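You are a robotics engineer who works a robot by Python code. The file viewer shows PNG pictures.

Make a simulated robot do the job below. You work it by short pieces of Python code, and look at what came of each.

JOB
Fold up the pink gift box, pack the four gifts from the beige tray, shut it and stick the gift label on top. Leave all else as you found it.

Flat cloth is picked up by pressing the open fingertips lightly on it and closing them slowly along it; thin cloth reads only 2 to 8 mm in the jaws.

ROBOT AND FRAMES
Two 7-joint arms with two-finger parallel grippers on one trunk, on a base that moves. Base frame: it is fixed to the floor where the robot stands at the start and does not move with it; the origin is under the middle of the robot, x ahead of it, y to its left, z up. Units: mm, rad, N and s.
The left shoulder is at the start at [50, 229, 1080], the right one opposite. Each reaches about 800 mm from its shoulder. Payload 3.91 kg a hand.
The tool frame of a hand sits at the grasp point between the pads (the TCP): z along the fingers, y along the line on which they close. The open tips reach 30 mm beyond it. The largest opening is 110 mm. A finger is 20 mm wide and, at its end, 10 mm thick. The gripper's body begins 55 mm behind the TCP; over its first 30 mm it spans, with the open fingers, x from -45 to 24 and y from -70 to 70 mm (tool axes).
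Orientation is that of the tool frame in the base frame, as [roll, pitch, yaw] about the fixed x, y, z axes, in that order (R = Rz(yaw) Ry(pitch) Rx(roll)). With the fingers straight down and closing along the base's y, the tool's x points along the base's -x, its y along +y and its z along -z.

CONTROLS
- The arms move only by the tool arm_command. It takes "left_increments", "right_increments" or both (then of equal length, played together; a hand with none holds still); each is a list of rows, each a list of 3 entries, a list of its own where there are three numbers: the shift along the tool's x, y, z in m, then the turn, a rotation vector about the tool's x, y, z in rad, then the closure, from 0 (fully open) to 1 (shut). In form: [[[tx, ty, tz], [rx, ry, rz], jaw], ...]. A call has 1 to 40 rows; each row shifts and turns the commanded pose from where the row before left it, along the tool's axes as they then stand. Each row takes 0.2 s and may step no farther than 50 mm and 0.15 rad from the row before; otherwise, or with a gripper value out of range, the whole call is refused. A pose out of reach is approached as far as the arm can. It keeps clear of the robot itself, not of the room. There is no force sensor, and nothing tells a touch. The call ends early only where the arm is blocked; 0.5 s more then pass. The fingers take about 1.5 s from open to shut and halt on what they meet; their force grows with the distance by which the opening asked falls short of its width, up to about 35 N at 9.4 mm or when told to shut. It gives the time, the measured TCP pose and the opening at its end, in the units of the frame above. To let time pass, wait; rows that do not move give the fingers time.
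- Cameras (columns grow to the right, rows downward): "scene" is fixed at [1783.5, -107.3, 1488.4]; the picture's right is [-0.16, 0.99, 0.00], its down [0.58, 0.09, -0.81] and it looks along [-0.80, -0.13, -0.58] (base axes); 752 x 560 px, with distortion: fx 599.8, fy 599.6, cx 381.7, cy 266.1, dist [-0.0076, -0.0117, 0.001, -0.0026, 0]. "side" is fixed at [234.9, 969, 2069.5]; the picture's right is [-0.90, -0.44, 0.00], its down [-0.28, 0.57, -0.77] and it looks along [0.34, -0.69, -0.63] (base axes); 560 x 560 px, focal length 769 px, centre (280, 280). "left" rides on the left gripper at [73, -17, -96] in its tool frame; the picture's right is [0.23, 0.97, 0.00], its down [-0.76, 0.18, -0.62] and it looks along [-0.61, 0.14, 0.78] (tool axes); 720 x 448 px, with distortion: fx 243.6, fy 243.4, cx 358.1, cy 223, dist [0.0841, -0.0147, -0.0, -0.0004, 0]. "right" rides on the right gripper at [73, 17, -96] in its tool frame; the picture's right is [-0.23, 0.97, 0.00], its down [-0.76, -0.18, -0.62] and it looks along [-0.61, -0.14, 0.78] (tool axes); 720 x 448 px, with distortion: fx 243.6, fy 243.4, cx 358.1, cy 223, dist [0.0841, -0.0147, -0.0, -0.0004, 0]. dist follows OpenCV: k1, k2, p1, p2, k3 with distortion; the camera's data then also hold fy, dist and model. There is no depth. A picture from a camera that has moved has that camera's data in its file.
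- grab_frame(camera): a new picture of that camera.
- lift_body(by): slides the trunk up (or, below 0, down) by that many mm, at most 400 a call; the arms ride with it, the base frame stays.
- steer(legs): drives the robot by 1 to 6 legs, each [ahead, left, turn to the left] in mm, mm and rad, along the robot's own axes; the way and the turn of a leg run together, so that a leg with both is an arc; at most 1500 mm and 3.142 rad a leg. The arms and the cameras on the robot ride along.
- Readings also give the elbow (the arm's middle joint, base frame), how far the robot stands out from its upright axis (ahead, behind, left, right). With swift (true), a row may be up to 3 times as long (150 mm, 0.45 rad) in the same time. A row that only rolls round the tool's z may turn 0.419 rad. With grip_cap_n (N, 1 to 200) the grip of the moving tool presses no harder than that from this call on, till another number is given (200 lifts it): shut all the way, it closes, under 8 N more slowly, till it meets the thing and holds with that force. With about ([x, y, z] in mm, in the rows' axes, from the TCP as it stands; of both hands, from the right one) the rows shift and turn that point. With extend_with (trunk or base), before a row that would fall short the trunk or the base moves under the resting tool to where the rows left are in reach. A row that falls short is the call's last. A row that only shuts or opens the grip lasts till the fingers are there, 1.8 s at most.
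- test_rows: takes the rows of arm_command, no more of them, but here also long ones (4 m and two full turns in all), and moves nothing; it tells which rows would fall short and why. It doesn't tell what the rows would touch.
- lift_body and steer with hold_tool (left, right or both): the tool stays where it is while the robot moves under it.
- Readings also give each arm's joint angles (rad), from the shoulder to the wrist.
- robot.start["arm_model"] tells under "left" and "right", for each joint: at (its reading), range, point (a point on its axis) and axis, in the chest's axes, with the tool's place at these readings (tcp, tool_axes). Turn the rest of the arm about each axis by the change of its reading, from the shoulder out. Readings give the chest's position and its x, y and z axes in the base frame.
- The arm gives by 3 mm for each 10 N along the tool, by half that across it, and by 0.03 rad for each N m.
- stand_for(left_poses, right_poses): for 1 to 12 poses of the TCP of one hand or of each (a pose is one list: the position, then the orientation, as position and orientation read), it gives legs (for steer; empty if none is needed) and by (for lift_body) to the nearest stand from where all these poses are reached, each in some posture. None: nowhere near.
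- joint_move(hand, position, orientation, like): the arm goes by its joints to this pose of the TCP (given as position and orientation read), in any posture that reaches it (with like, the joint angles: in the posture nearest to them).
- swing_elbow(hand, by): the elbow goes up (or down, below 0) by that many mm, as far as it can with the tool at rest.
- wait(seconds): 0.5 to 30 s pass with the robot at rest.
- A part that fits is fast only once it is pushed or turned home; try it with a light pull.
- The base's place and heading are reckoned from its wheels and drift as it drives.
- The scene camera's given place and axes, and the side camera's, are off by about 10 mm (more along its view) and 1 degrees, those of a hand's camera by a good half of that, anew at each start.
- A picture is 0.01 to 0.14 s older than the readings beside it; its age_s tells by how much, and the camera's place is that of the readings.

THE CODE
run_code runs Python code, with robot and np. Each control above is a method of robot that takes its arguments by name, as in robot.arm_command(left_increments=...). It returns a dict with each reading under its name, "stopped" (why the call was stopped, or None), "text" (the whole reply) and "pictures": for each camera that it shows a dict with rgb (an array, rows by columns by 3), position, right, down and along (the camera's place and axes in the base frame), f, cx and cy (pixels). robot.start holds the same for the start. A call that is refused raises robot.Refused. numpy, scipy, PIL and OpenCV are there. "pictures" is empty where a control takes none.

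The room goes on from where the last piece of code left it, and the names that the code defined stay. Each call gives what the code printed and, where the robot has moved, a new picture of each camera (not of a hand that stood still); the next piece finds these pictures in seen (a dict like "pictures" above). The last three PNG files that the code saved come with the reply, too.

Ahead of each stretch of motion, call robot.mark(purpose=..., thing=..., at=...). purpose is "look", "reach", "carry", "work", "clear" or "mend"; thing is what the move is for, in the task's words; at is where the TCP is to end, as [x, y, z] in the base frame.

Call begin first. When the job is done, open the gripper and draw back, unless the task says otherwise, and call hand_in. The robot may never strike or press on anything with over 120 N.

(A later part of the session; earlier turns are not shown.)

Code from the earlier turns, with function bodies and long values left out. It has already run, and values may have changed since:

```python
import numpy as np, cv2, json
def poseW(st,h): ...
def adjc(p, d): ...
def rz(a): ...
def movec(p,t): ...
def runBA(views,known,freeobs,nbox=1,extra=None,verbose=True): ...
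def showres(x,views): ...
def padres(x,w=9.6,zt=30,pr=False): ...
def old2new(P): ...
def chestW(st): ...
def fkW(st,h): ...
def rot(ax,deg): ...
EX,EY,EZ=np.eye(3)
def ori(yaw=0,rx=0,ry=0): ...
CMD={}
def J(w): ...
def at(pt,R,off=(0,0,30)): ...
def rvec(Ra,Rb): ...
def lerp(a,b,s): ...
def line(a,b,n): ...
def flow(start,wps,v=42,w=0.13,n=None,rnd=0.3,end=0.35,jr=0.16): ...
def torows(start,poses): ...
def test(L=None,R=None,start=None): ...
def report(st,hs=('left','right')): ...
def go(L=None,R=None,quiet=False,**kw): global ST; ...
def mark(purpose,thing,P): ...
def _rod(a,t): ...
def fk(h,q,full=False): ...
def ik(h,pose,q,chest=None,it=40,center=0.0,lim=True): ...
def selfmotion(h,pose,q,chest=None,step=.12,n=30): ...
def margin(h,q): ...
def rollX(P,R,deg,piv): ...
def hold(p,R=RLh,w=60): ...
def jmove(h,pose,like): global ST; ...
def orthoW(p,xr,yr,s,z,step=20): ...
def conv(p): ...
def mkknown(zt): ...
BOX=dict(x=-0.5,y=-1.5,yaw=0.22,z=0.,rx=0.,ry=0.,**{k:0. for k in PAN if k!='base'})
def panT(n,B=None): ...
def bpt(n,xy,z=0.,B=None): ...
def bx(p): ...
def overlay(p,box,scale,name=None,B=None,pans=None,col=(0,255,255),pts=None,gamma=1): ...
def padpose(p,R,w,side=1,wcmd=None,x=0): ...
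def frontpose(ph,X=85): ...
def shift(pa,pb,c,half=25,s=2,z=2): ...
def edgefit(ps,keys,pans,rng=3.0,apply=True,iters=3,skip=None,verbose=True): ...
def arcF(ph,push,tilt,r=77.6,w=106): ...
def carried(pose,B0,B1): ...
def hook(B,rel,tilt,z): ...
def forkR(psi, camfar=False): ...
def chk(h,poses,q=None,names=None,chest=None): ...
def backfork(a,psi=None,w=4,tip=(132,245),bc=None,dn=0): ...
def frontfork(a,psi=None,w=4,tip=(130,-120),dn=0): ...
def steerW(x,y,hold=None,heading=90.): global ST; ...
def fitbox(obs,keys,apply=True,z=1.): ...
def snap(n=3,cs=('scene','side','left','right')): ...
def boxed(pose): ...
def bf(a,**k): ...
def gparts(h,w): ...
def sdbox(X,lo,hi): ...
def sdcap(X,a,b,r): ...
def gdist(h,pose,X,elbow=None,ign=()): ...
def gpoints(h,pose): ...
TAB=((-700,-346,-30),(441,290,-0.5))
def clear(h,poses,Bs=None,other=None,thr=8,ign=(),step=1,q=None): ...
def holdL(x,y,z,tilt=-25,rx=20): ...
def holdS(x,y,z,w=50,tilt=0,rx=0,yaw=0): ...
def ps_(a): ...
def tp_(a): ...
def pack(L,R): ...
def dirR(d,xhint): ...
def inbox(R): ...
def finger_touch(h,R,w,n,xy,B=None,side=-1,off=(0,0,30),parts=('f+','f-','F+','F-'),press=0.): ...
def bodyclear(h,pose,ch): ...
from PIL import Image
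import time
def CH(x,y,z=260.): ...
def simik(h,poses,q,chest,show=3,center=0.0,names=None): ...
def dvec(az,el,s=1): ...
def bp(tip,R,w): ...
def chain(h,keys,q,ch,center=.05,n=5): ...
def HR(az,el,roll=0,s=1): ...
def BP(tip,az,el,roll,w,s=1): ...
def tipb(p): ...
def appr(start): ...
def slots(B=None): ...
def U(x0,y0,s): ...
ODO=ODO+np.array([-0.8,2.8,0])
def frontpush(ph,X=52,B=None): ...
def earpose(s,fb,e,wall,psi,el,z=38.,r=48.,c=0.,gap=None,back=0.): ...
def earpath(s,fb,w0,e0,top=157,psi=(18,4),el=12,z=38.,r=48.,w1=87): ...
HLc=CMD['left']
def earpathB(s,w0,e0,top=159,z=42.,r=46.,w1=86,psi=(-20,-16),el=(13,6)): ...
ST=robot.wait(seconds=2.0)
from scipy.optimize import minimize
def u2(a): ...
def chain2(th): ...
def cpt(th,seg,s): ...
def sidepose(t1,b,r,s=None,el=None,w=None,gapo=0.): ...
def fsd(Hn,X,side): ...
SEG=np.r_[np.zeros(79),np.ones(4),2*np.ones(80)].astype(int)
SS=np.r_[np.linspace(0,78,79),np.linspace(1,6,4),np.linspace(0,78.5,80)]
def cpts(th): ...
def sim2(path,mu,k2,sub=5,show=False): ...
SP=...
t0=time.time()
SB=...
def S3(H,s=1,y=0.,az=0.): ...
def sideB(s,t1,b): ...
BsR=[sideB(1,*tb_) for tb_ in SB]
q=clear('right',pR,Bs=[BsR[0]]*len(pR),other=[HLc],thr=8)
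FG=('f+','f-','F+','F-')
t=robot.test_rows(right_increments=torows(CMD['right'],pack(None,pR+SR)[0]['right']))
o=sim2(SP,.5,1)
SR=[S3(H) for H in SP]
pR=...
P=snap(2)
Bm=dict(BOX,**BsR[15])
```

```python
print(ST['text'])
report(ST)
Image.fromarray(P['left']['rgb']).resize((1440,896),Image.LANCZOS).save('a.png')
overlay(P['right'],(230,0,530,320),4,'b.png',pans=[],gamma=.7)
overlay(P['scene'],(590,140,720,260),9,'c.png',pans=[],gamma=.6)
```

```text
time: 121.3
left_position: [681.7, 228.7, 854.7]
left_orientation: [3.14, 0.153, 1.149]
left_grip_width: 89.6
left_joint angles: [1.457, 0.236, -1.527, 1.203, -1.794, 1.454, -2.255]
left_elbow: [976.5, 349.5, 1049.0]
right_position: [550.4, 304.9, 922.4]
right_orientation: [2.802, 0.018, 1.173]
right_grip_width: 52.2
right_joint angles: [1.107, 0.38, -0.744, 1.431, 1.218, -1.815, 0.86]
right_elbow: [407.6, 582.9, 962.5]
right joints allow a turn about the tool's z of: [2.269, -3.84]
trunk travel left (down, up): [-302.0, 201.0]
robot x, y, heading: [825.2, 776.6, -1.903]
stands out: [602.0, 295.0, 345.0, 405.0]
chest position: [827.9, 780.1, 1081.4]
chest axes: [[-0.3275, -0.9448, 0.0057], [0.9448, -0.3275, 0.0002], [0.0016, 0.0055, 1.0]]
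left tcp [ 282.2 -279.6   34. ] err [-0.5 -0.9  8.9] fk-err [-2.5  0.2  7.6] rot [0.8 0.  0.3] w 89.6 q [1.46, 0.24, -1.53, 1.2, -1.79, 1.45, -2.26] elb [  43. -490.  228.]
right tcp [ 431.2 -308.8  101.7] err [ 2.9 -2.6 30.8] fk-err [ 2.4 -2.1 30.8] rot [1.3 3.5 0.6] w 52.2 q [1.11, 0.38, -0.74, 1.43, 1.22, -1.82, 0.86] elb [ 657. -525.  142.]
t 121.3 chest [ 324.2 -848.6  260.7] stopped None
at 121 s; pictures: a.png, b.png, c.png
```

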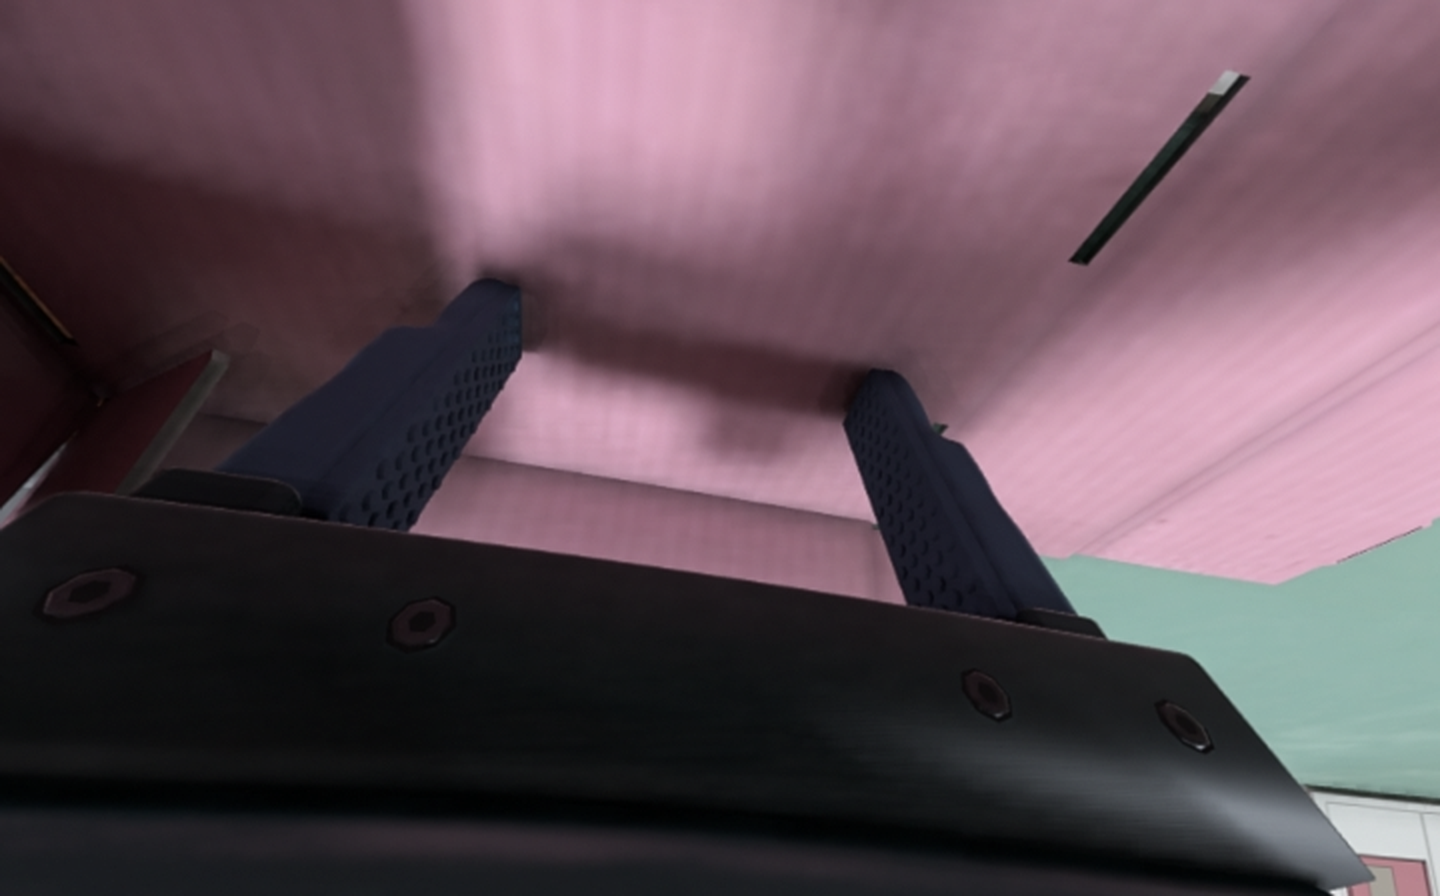

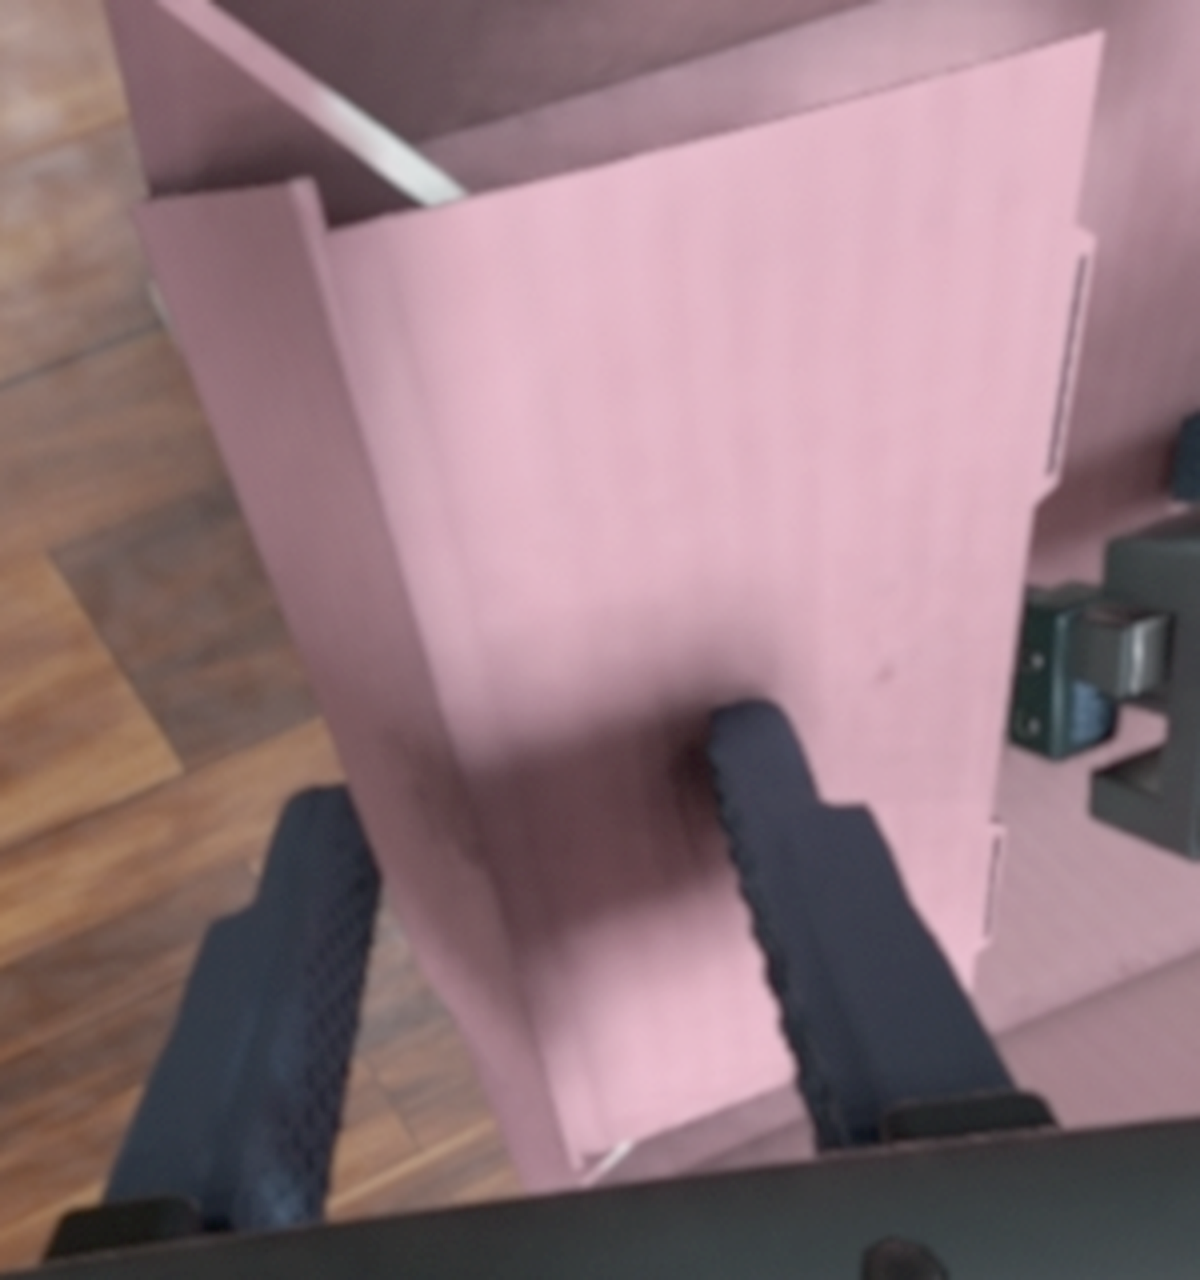

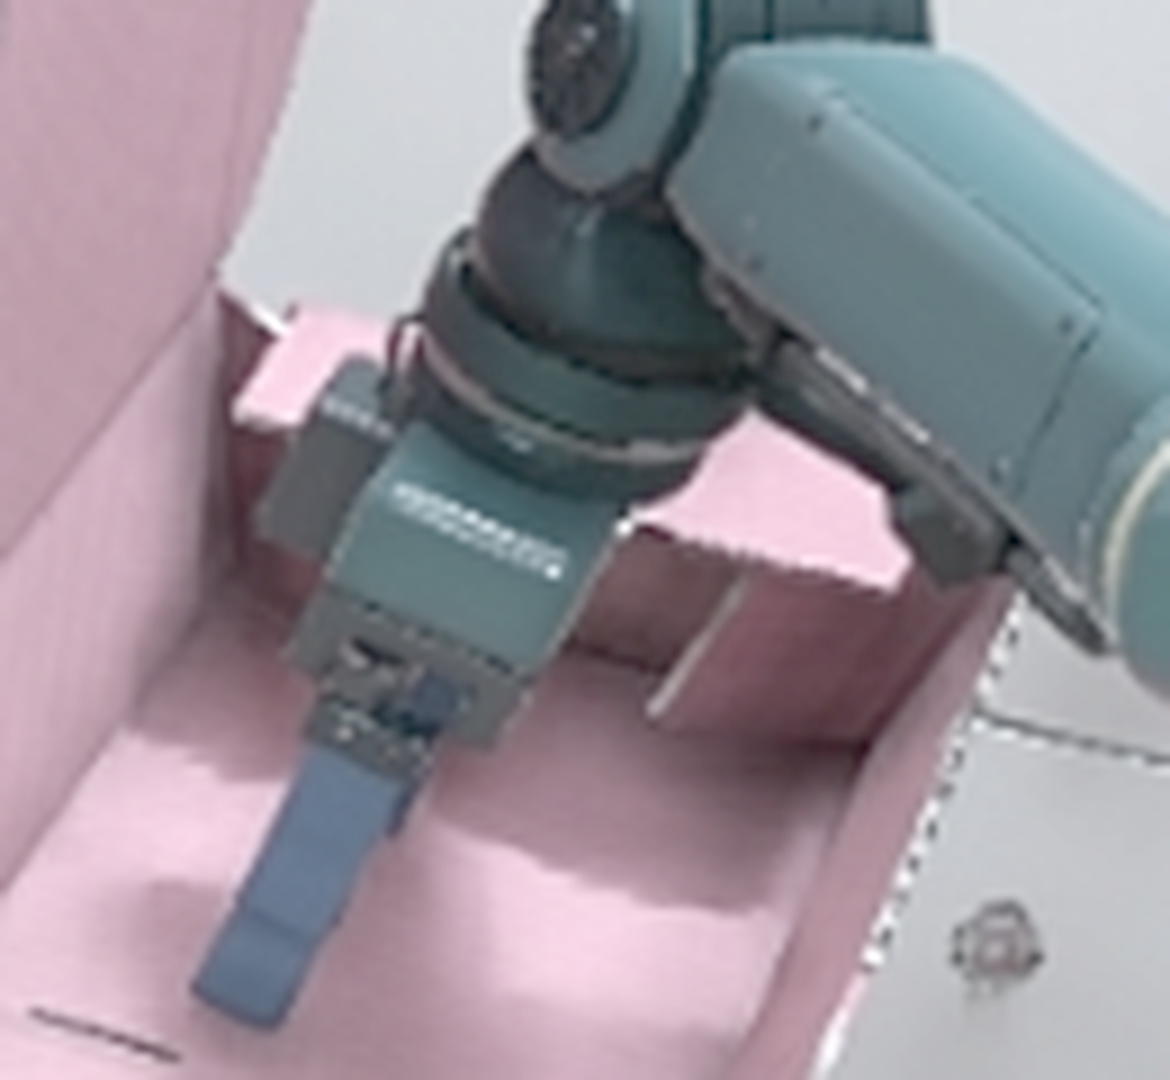

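```python
ur=U(230,0,4); pr=P['right']; sc=P['scene']; us=U(590,140,9); pl=P['left']
BOX.update(oR=100.,sR=40.,iR=40.,eFR=125.,eBR=125.)
fitbox([(pr,'oR',(201.4,-80.2),ur(305,182)),(pr,'iR',(283.9,-72.6),ur(1103,33)),(pr,'iR',(286.7,-56),ur(1095,238)),(pr,'iR',(286.7,-28),ur(1055,490)),(pr,'iR',(286.7,28),ur(1003,828)),(pr,'iR',(286.7,56),ur(988,945)),(pr,'oR',(201.4,80.2),ur(578,1165)),(sc,'iR',(283.9,-72.6),us(890,590)),(sc,'iR',(283.9,72.6),us(235,415))],['oR','sR','iR'],z=-1)
fitbox([(sc,'eFR',(193,-83),us(652,713)),(sc,'B',(120,157),us(220,290)),(pl,'eBR',(193,83),U(0,0,2)(218,352))],['eFR','eBR','B'],z=0)
overlay(pr,(230,0,530,320),4,'a.png',pans=['oR','sR','iR','eFR','eBR','F'],gamma=.7)
overlay(sc,(560,60,740,320),4.5,'b.png',pans=['oR','iR','eFR','eBR','F','B','lid','tuck','dL','eFL','eBL'],gamma=.7,pts=slots())
Pm,Rm=poseW(ST,'right'); Rb,tb=panT('base')
for sd_ in(1,-1):
    pt=Pm+Rm@[0,sd_*27.3,30]; Ri,ti=panT('iR'); print((Rb.T@(pt-tb)).round(1),(Ri.T@(pt-ti)).round(1))
```

```text
{'oR': 101.6, 'sR': 4.9, 'iR': 69.8} res [-1.2, -3.0, -0.5, -1.7, -0.2, -3.9, -0.4, -1.4, 0.4, -0.0, 0.3, 0.9, 0.6, -2.2, -0.4, -2.2, -0.3, -2.7]
{'eFR': 136.3, 'eBR': 138.9, 'B': 74.3} res [-1.9, 1.1, -0.9, -2.6, 0.1, -0.2]
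[72.9 -2.4 81.8] [237.9  -2.4   2.8]
[124.3  -1.5  63.6] [185.4  -1.5  17.7]
at 121 s; pictures: a.png, b.png
```

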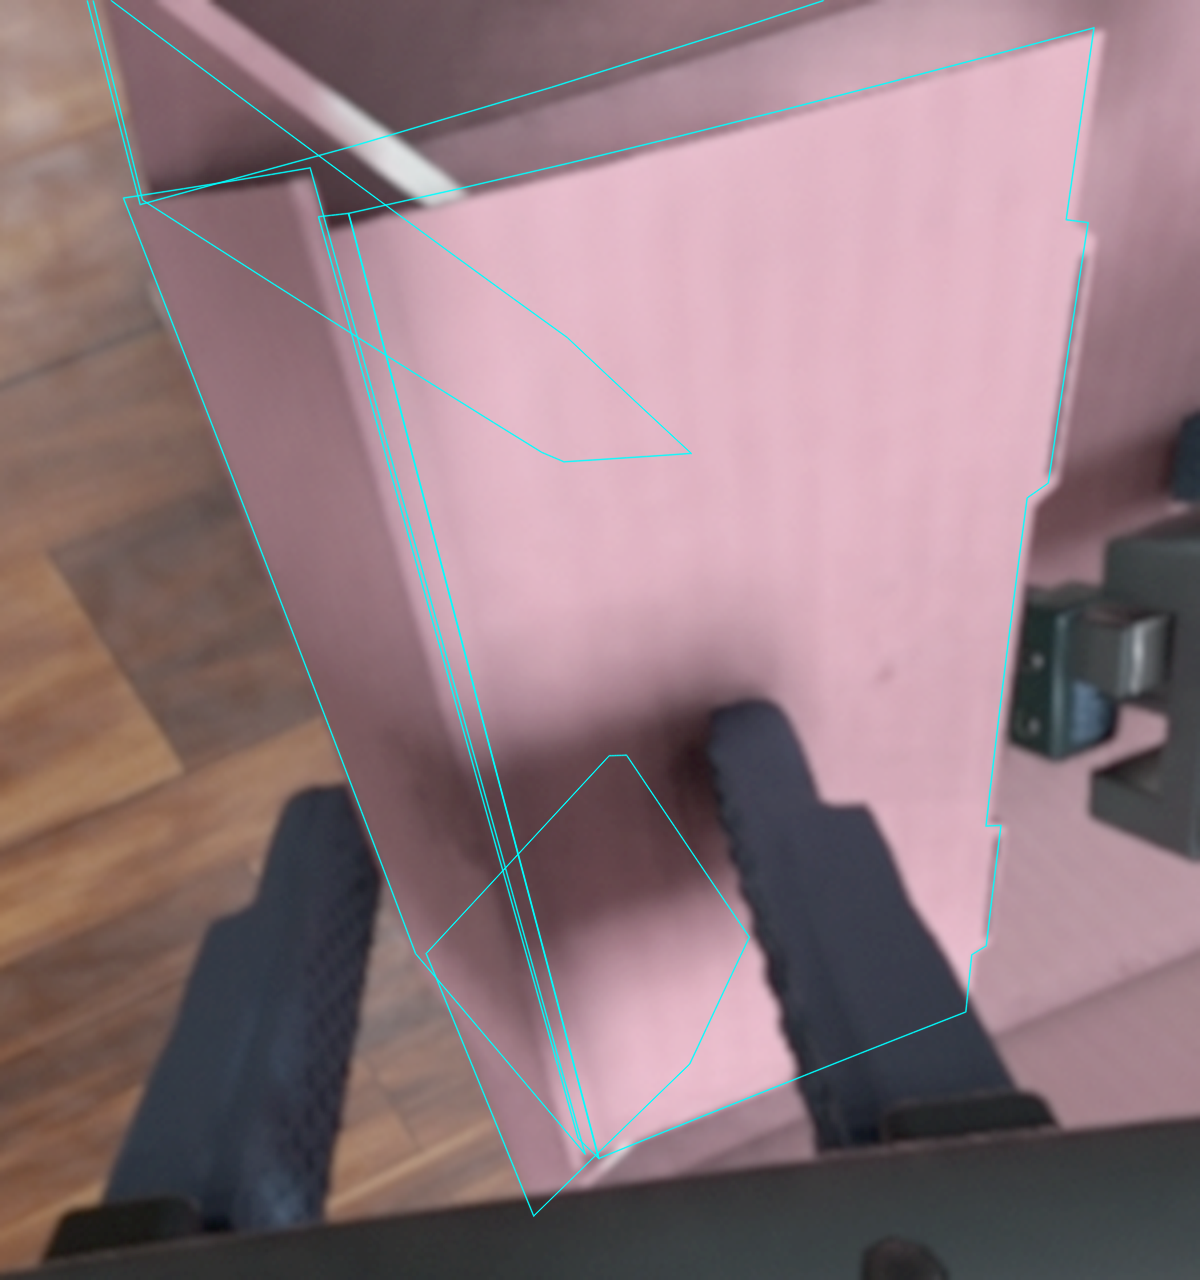

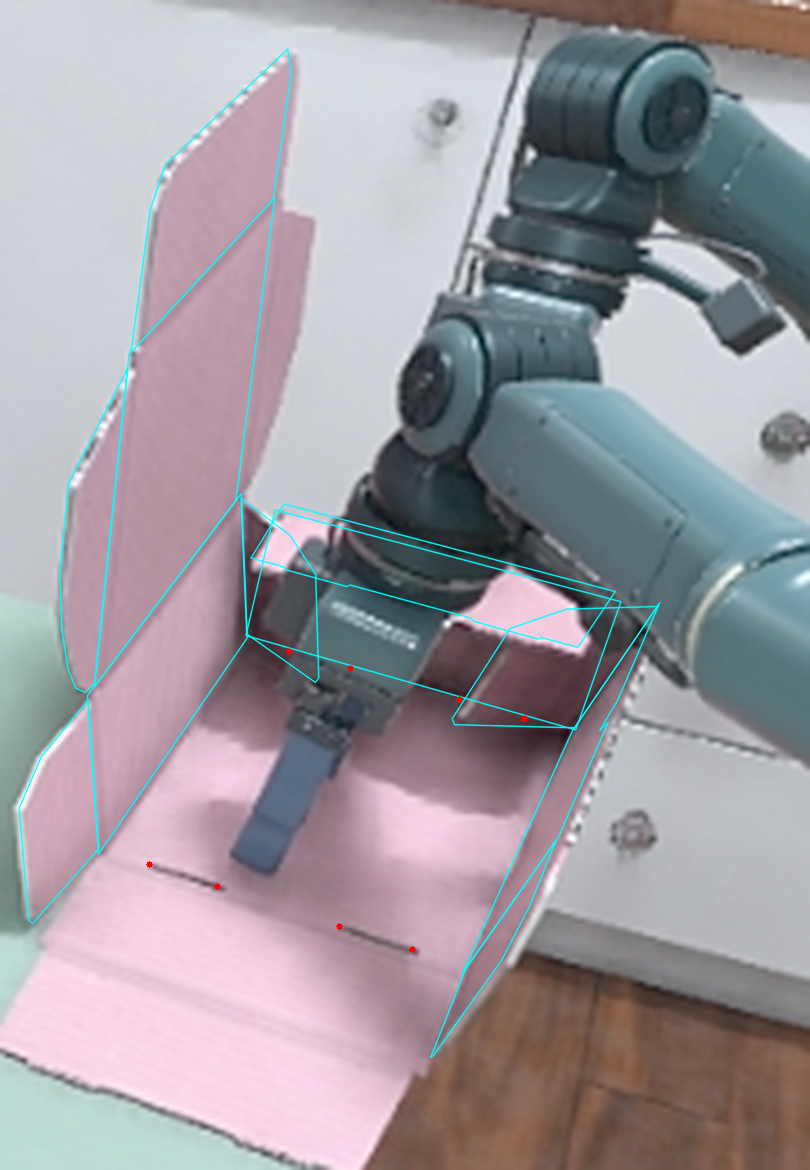

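```python
def inner_at(K,el,g):
    return np.r_[np.array(K)-u2(90+el)*g/2,el,g]
def Kof(t1,b,r): return cpt((t1,b/2,b/2),2,r)+1.1*u2(t1+b-90)
print(Kof(101.6,75,31.4),Kof(86,62,31.4))
E_=[inner_at((71.5,66),73,54),inner_at((73,83),71.5,54.4),inner_at((82,92),70.5,54.4),inner_at((92,98),69.5,54.4),inner_at(Kof(86,62,31.4)+[-1,-1],69,54.4)]
pR=[S3(H) for H in E_]
for p in pR: p[2]=CMD['right'][2]
print(tipb(CMD['right']),[tipb(p).round().tolist() for p in pR])
mark('mend','pink gift box: ease off the right side wall so the ears swing back',pR[-1][0])
go(None,pR)
P=snap(2); pr=P['right']; sc=P['scene']
Bm=dict(BOX,oR=86,sR=31,iR=31,eFR=90,eBR=90,B=79)
overlay(pr,(180,0,540,320),3.5,'a.png',B=Bm,pans=['oR','sR','iR','eFR','eBR','F'],gamma=.8)
overlay(sc,(560,60,740,320),4.5,'b.png',B=Bm,pans=['oR','iR','eFR','eBR','F','B','lid','tuck','dL','eFL','eBL'],gamma=.8,pts=slots())
overlay(P['left'],(0,60,300,300),4,'c.png',B=Bm,pans=['eBR','base'],gamma=.6)
```

```text
[70.1 83.6] [ 98.4 101.2]
[97.3 -0.  41.3] [[97.0, 0.0, 58.0], [99.0, 0.0, 74.0], [108.0, -0.0, 83.0], [117.0, -0.0, 88.0], [123.0, 0.0, 90.0]]
NOTE [] {"right joints allow a turn about the tool's z of": [2.094, -3.84]}
right tcp [ 455.6 -308.5  121.3] err [-0.7 -0.2  2.2] fk-err [ 0.1 -0.9  1.3] rot [ 0.2 -0.1  0.2] w 51.6 q [1.19, 0.49, -0.82, 1.45, 1.38, -1.78, 0.87] elb [ 690. -530.  168.]
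t 122.8 chest [ 324.1 -845.6  258.4] stopped None
at 123 s; pictures: scene, right, side, a.png, b.png, c.png
```

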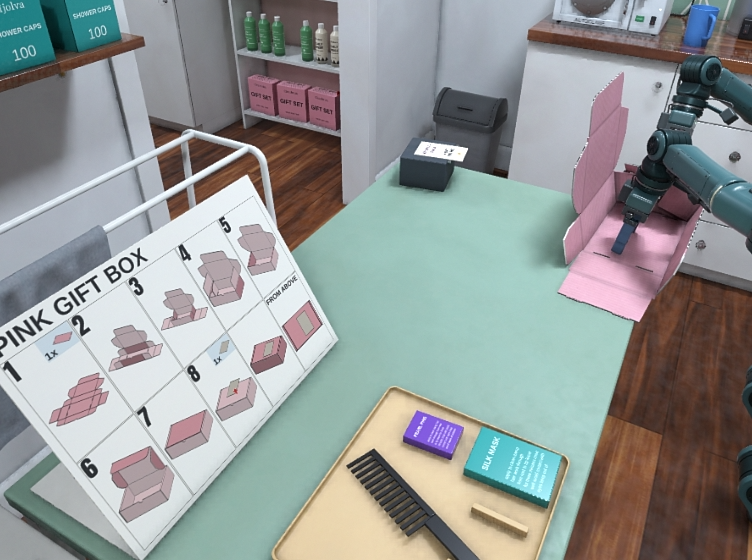

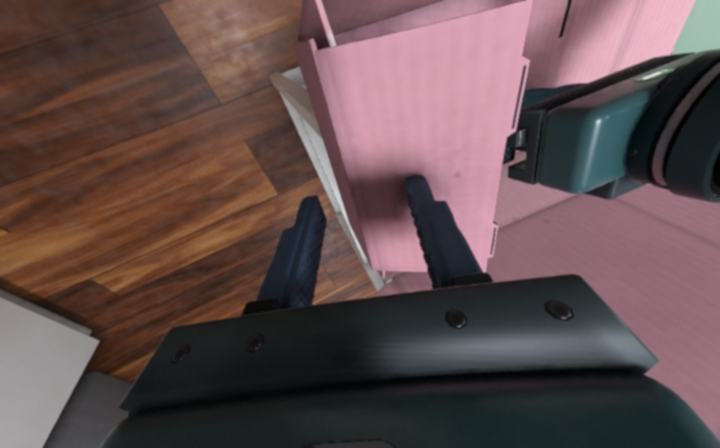

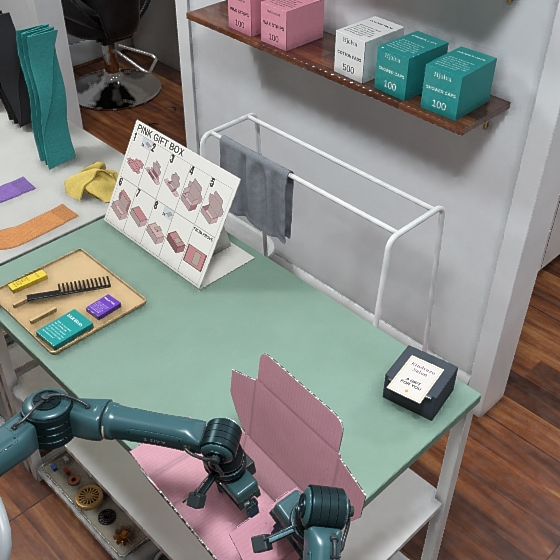

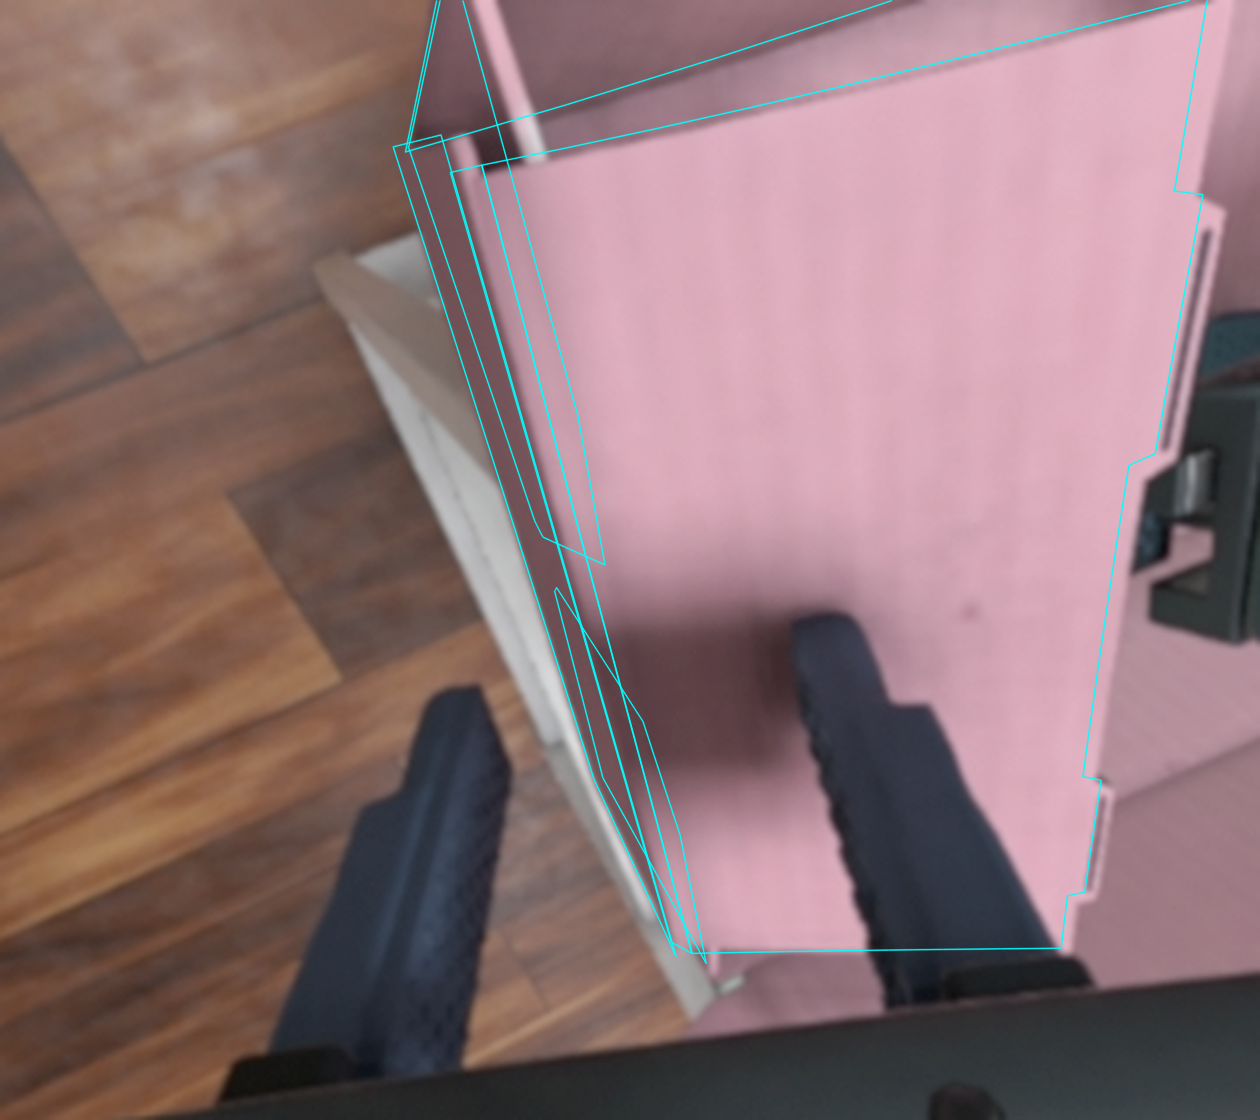

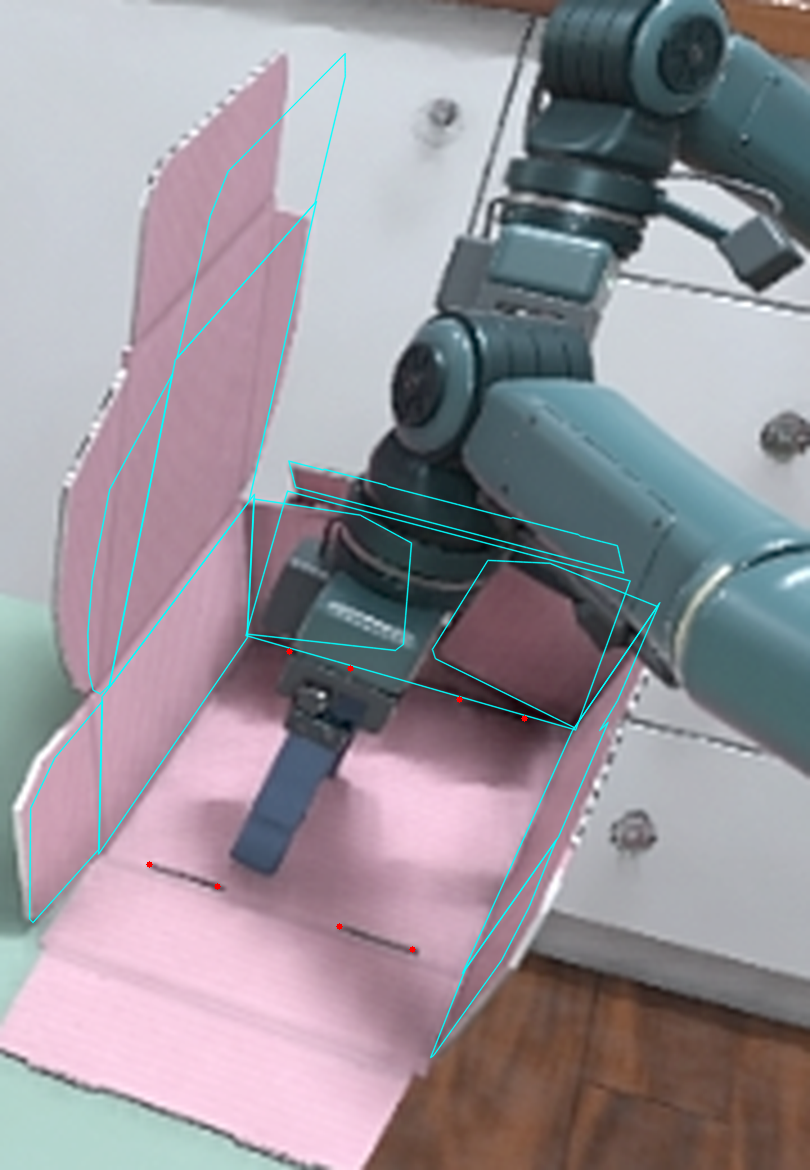

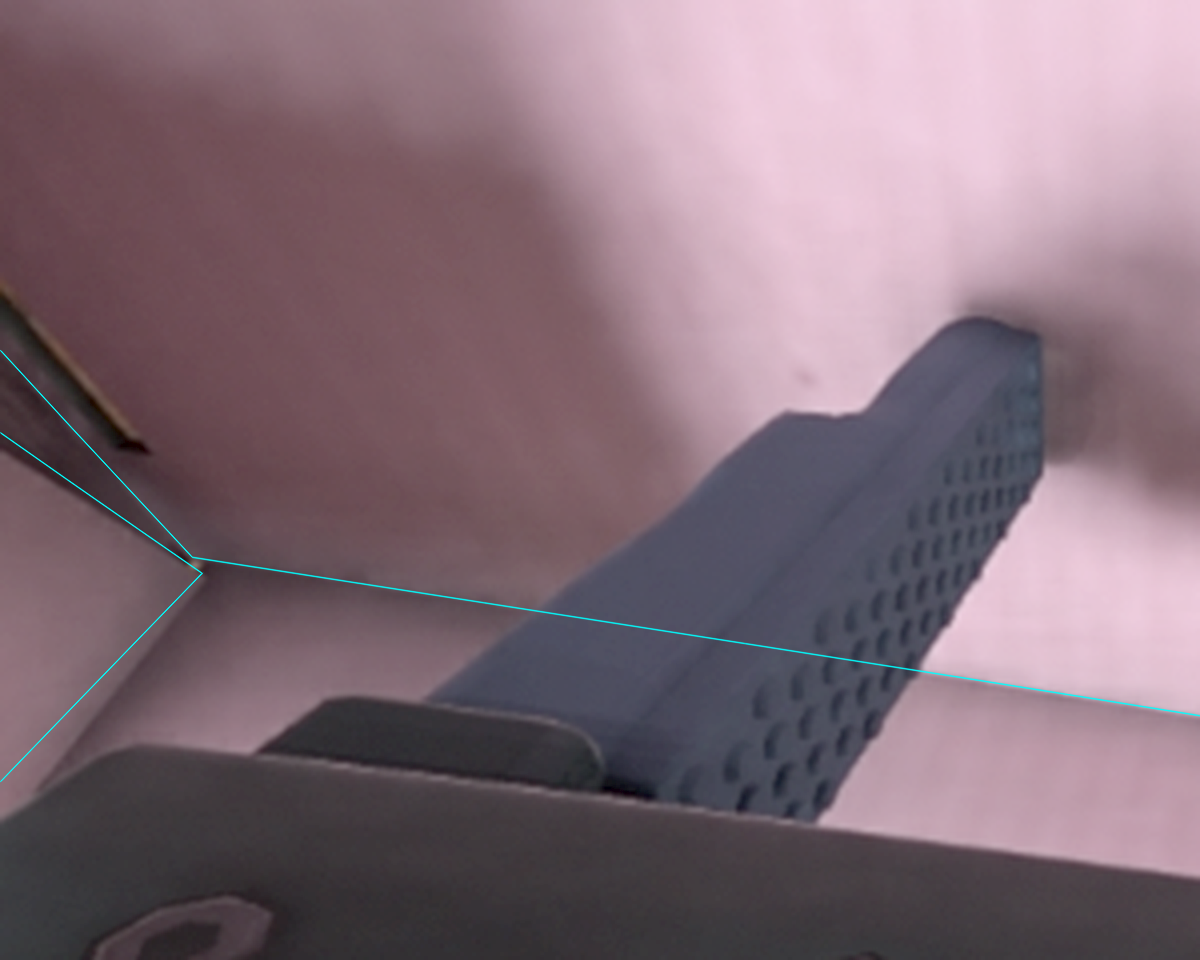

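```python
BOX.update(oR=87.,sR=15.,iR=46.,eFR=92.,eBR=90.,B=74.,F=74.5,lid=8.)
def armtable(h,poses,q=None,chest=None):
    q=np.array(ST[h+'_joint angles'] if q is None else q); o=[]
    for p in poses:
        q,e,el=ik(h,p,q,chest,it=15); w=p[0]-190*p[1][:,2]; X=np.linspace(w,el,12)
        o.append(round(sdbox(X-[ODO[0],ODO[1],0],*TAB).min()-42))
    return o
HRh=holdS(30,12,-5.3,w=90,rx=8)
rest={'oR':54.,'sR':8.,'iR':34.}
wpR=[S3(inner_at((128,128),69,54.4)),S3(inner_at((168,168),72,54.4)),holdS(105,5,172,w=70,rx=5,tilt=8),holdS(36,10,95,w=90,rx=8),holdS(30,12,14,w=90,rx=8),HRh]
pR=flow(CMD['right'],wpR,v=42,end=.22,rnd=.35)
preL=earpose(-1,-1,0,BOX['F'],22,14,38,48,4,back=13)
wpL=[holdS(-48,18,35,w=84,rx=8),BP((-105,-25,100),25,66,-88,55,-1),BP((-160,-110,100),28,38,-48,20,-1),BP((-174,-134,52),24,20,-22,10,-1),preL]
pL=[CMD['left']]*3+flow(CMD['left'],wpL,v=42,w=.14,end=.5)
print(len(pR),len(pL))
n=max(len(pR),len(pL)); pR=[CMD['right']]*0+flow(CMD['right'],wpR,v=42,end=.22,rnd=.35,n=n)
clear('right',pR,Bs=[rest]*n,other=pL,thr=10); qL=clear('left',pL,Bs=[rest]*n,thr=10)
def earpathF(s,w0,e0,top=157,z=38.,r=48.,w1=87):
    es=[e0,e0+12,30,46,62,78,93,108,122,135,147,top]; Bs=[]; ps=[]
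    for e in es:
        wall=np.interp(e,[0,40,125],[w0,w0+2,w1]); Bs.append({'F':wall,'eF'+'LR'[s>0]:e})
        ps.append(earpose(s,-1,e,wall,np.interp(e,[0,110],[18,4]),12,z,r,np.interp(e,[0,30,78,93,110,135],[4,11,13,8,3,-.5])))
    return ps,Bs
EF,BsF=earpathF(-1,BOX['F'],0,top=155)
EB,BsB=earpathB(-1,BOX['B'],-5,top=157,psi=(-36,-16),el=(16,8),z=44)
q=simik('left',pL,ST['left_joint angles'],chestW(ST)); q=simik('left',EF,q,chestW(ST),4); q2=simik('left',line(EF[-1],EB[0],6)+EB,q,chestW(ST),2)
print(armtable('left',pL+EF+line(EF[-1],EB[0],6)+EB))
```

```text
12 28
right clearance: 0: iR/F-:-4; 1: iR/f-:-2; 2: iR/f-:9; 8: other/rail:13; 9: other/rail:1; 10: other/rail:7; 25: base/f+:5 table:7; 26: base/f+:-4 table:-2; 27: base/f-:-5 iR/fore:9 table:-5 | q [1.24, 0.16, -1.18, 1.24, 1.03, -1.69, 1.03] [ 586. -501.  165.]
left clearance: 0: base/f-:-6 table:-5; 1: base/f-:-6 table:-5; 2: base/f-:-6 table:-5; 10: eFR/f+:10; 11: eFR/f+:6; 12: F/f+:8 iR/f-:7 eFR/f+:6; 13: iR/f-:5; 19: F/rail:5; 20: F/rail:4; 21: F/rail:3; 22: F/rail:2; 23: F/rail:4 eFL/rail:1; 24: eFL/rail:-0 | q [0.24, 1.11, -0.59, 1.83, -0.54, 0.71, -1.91] [-177. -743.  118.]
  0 [1.45, 0.23, -1.53, 1.2, -1.79, 1.46, -2.26] e 0 m 0.55 elb [  44. -491.  223.] body 296
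  3 [1.49, 0.25, -1.51, 1.22, -1.77, 1.49, -2.25] e 0 m 0.51 elb [  40. -491.  234.] body 292
  6 [1.5, 0.19, -1.38, 1.3, -1.69, 1.46, -1.85] e 0 m 0.54 elb [  57. -488.  241.] body 259
  9 [1.45, 0.17, -1.3, 1.47, -1.73, 1.31, -1.37] e 0 m 0.57 elb [  62. -488.  226.] body 232
  12 [1.32, 0.26, -1.27, 1.75, -1.92, 1.12, -0.84] e 0 m 0.66 elb [  34. -499.  188.] body 195
  15 [1.11, 0.3, -1.25, 1.96, -2.27, 0.98, -0.34] e 0 m 0.55 elb [  22. -522.  131.] body 141
  18 [0.8, 0.37, -1.19, 2.0, -2.46, 0.69, -0.17] e 0 m 0.4 elb [   0. -579.   57.] body 138
  21 [0.81, 0.77, -1.25, 2.09, -2.11, 0.32, -0.37] e 0 m 0.42 elb [-108. -621.  101.] body 183
  24 [0.49, 1.04, -0.89, 2.01, -0.87, 0.42, -1.61] e 0 m 0.51 elb [-164. -703.  113.] body 218
  27 [0.24, 1.11, -0.59, 1.83, -0.54, 0.71, -1.91] e 0 m 0.69 elb [-177. -743.  118.] body 254
  0 [0.34, 1.05, -0.62, 1.73, -0.57, 0.84, -1.9] e 0 m 0.79 elb [-168. -725.  109.] body 270
  4 [0.59, 0.93, -0.76, 1.58, -0.69, 1.0, -1.71] e 0 m 0.93 elb [-146. -675.  104.] body 298
  8 [0.76, 0.79, -0.88, 1.45, -0.76, 1.09, -1.55] e 0 m 0.91 elb [-114. -628.  101.] body 318
  11 [0.74, 0.79, -0.9, 1.52, -0.78, 1.04, -1.51] e 0 m 0.97 elb [-113. -630.   98.] body 307
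  0 [0.8, 0.77, -0.91, 1.43, -0.8, 1.01, -1.44] e 0 m 1.0 elb [-109. -619.  104.] body 336
  2 [0.92, 0.71, -0.96, 1.24, -0.85, 0.97, -1.28] e 0 m 1.04 elb [ -95. -594.  119.] body 390
  4 [1.05, 0.62, -1.02, 0.99, -0.92, 0.95, -1.13] e 0 m 0.96 elb [ -72. -562.  139.] body 444
  6 [1.13, 0.55, -1.05, 0.82, -0.95, 0.96, -1.07] e 0 m 0.79 elb [ -52. -544.  151.] body 471
  8 [1.06, 0.71, -1.04, 1.09, -0.94, 0.89, -1.01] e 0 m 1.06 elb [ -93. -575.  146.] body 439
  10 [1.01, 0.67, -0.97, 1.04, -0.84, 1.03, -1.2] e 0 m 0.98 elb [ -83. -574.  134.] body 432
  12 [1.03, 0.55, -0.93, 0.85, -0.78, 1.2, -1.4] e 0 m 0.81 elb [ -52. -555.  127.] body 437
  14 [0.97, 0.54, -0.9, 0.93, -0.77, 1.14, -1.46] e 0 m 0.86 elb [ -50. -561.  115.] body 426
  16 [0.97, 0.49, -0.89, 0.91, -0.77, 1.11, -1.49] e 0 m 0.88 elb [ -38. -557.  110.] body 428
  18 [0.99, 0.45, -0.9, 0.86, -0.78, 1.12, -1.5] e 0 m 0.83 elb [ -26. -550.  112.] body 435
[172, 172, 172, 194, 215, 223, 230, 233, 232, 226, 217, 209, 201, 193, 185, 178, 177, 179, 172, 162, 153, 145, 136, 128, 120, 111, 105, 101, 79, 72, 63, 56, 51, 47, 44, 44, 44, 44, 44, 45, 48, 54, 60, 67, 75, 83, 83, 87, 90, 85, 74, 64, 56, 50, 45, 39, 39, 38, 38]
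at 123 s; pictures: none, as the robot has not moved
```

```python
def geo(a,b,s,tip,w):
    R=lerp(a,b,s)[1]; Rb,tb=panT('base'); return [at(Rb@np.array(tip,float)+tb,R),R,J(w)]
a_=CMD['left']; print(np.degrees(np.linalg.norm(rvec(a_[1],preL[1]))),tipb(preL).round(),(Rb.T@preL[1]).round(2))
wpL=[geo(a_,preL,.02,(-48,20,32),86),geo(a_,preL,.25,(-112,-15,92),58),geo(a_,preL,.55,(-168,-105,108),22),geo(a_,preL,.85,(-178,-142,62),10),preL]
pL=[CMD['left']]*2+flow(CMD['left'],wpL,v=44,w=.145,end=.5)
wpR=[S3(inner_at((128,128),69,54.4)),S3(inner_at((170,170),72,54.4)),holdS(110,5,182,w=70,rx=5,tilt=8),holdS(38,10,110,w=90,rx=8),holdS(30,12,14,w=90,rx=8),HRh]
n=len(pL); pR=flow(CMD['right'],wpR,v=42,end=.22,rnd=.35,n=n-2); print(n,len(pR))
pR[-1:]=[lerp(pR[-2],pR[-1],.6),lerp(pR[-2],pR[-1],.85),pR[-1]]
print([round(tipb(p)[2]) for p in pR])
clear('right',pR,Bs=[rest]*len(pR),other=pL,thr=10); qL=clear('left',pL,Bs=[rest]*n,thr=10)
test(pL,pR)
```

```text
125.6081493822109 [-163. -113.   30.] [[ 0.2  0.4  0.9]
 [-0.2 -0.9  0.4]
 [ 1.  -0.2 -0.1]]
19 17
[100, 119, 138, 156, 166, 172, 176, 172, 157, 139, 119, 97, 71, 44, 17, 1, -3, -4, -5]
right clearance: 0: iR/f-:-6; 15: base/f+:-1 table:0; 16: base/f-:-4 table:-3; 17: base/f-:-5 iR/fore:9 table:-5; 18: base/f-:-5 iR/fore:9 table:-5 | q [1.24, 0.16, -1.18, 1.24, 1.03, -1.69, 1.03] [ 586. -501.  165.]
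left clearance: 0: base/f-:-6 table:-5; 1: base/f-:-6 table:-5 | q [0.52, 1.22, -0.96, 1.83, -0.24, 0.65, -2.14] [-190. -725.  158.]
TEST 19 rows: every row is in reach
at 123 s; pictures: scene, side
```

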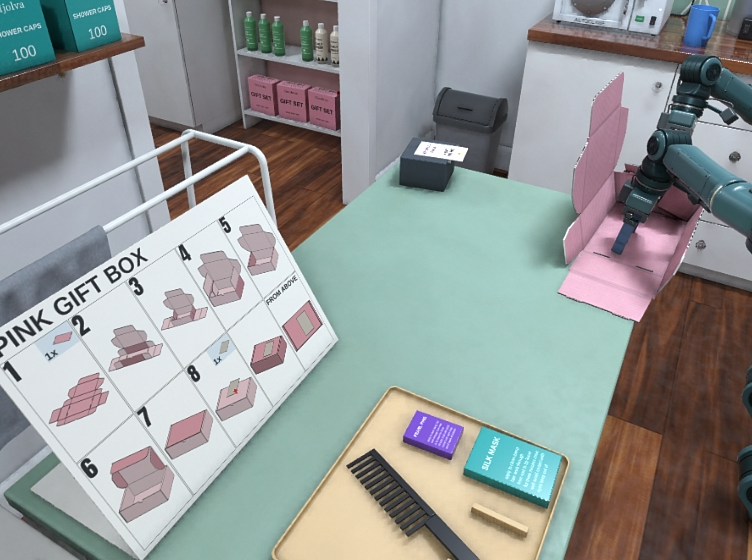

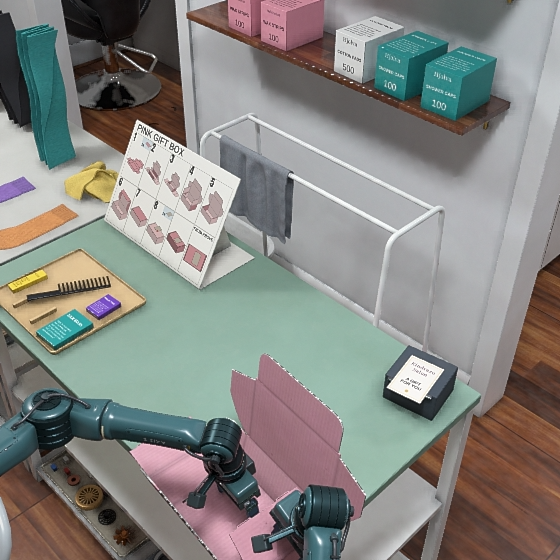

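```python
pR=pR[:14]+[holdS(30,12,z,w=90,rx=8) for z in (21,8,1.5,-2.5,-5.3)]
mark('mend','pink gift box: hold the base with the right hand, go to the front left ear',preL[0])
go(pL,pR)
P=snap(3); pl=P['left']; sc=P['scene']; sd=P['side']
BOX.update(rest)
overlay(pl,(150,0,720,330),2.5,'a.png',pans=['F','eFL','base','oL','B','eBL'],pts=slots())
overlay(sc,(550,60,740,330),4.5,'b.png',pts=slots(),gamma=.8)
overlay(sd,(120,345,400,560),5,'c.png',pts=slots(),gamma=.8)
```

```text
NOTE [] {"left joints allow a turn about the tool's z of": [1.571, -5.934], "right joints allow a turn about the tool's z of": [2.443, -4.014]}
left tcp [ 124.8 -408.8   36.5] err [0.9 0.8 1.8] fk-err [-1.1  1.5  1.9] rot [0.1 0.1 0.4] w 0.2 q [0.51, 1.21, -0.96, 1.82, -0.25, 0.65, -2.15] elb [-189. -722.  158.]
right tcp [ 353.4 -293.2   33.1] err [-0.2 -0.4  8. ] fk-err [-1.4 -0.1  8.2] rot [0.2 0.  0.4] w 89.4 q [1.38, 0.2, -1.41, 1.25, 1.23, -1.56, 1.09] elb [ 597. -492.  208.]
t 127.6 chest [ 323.2 -845.2  262. ] stopped None
at 128 s; pictures: scene, right, left, side, a.png, b.png, c.png
```

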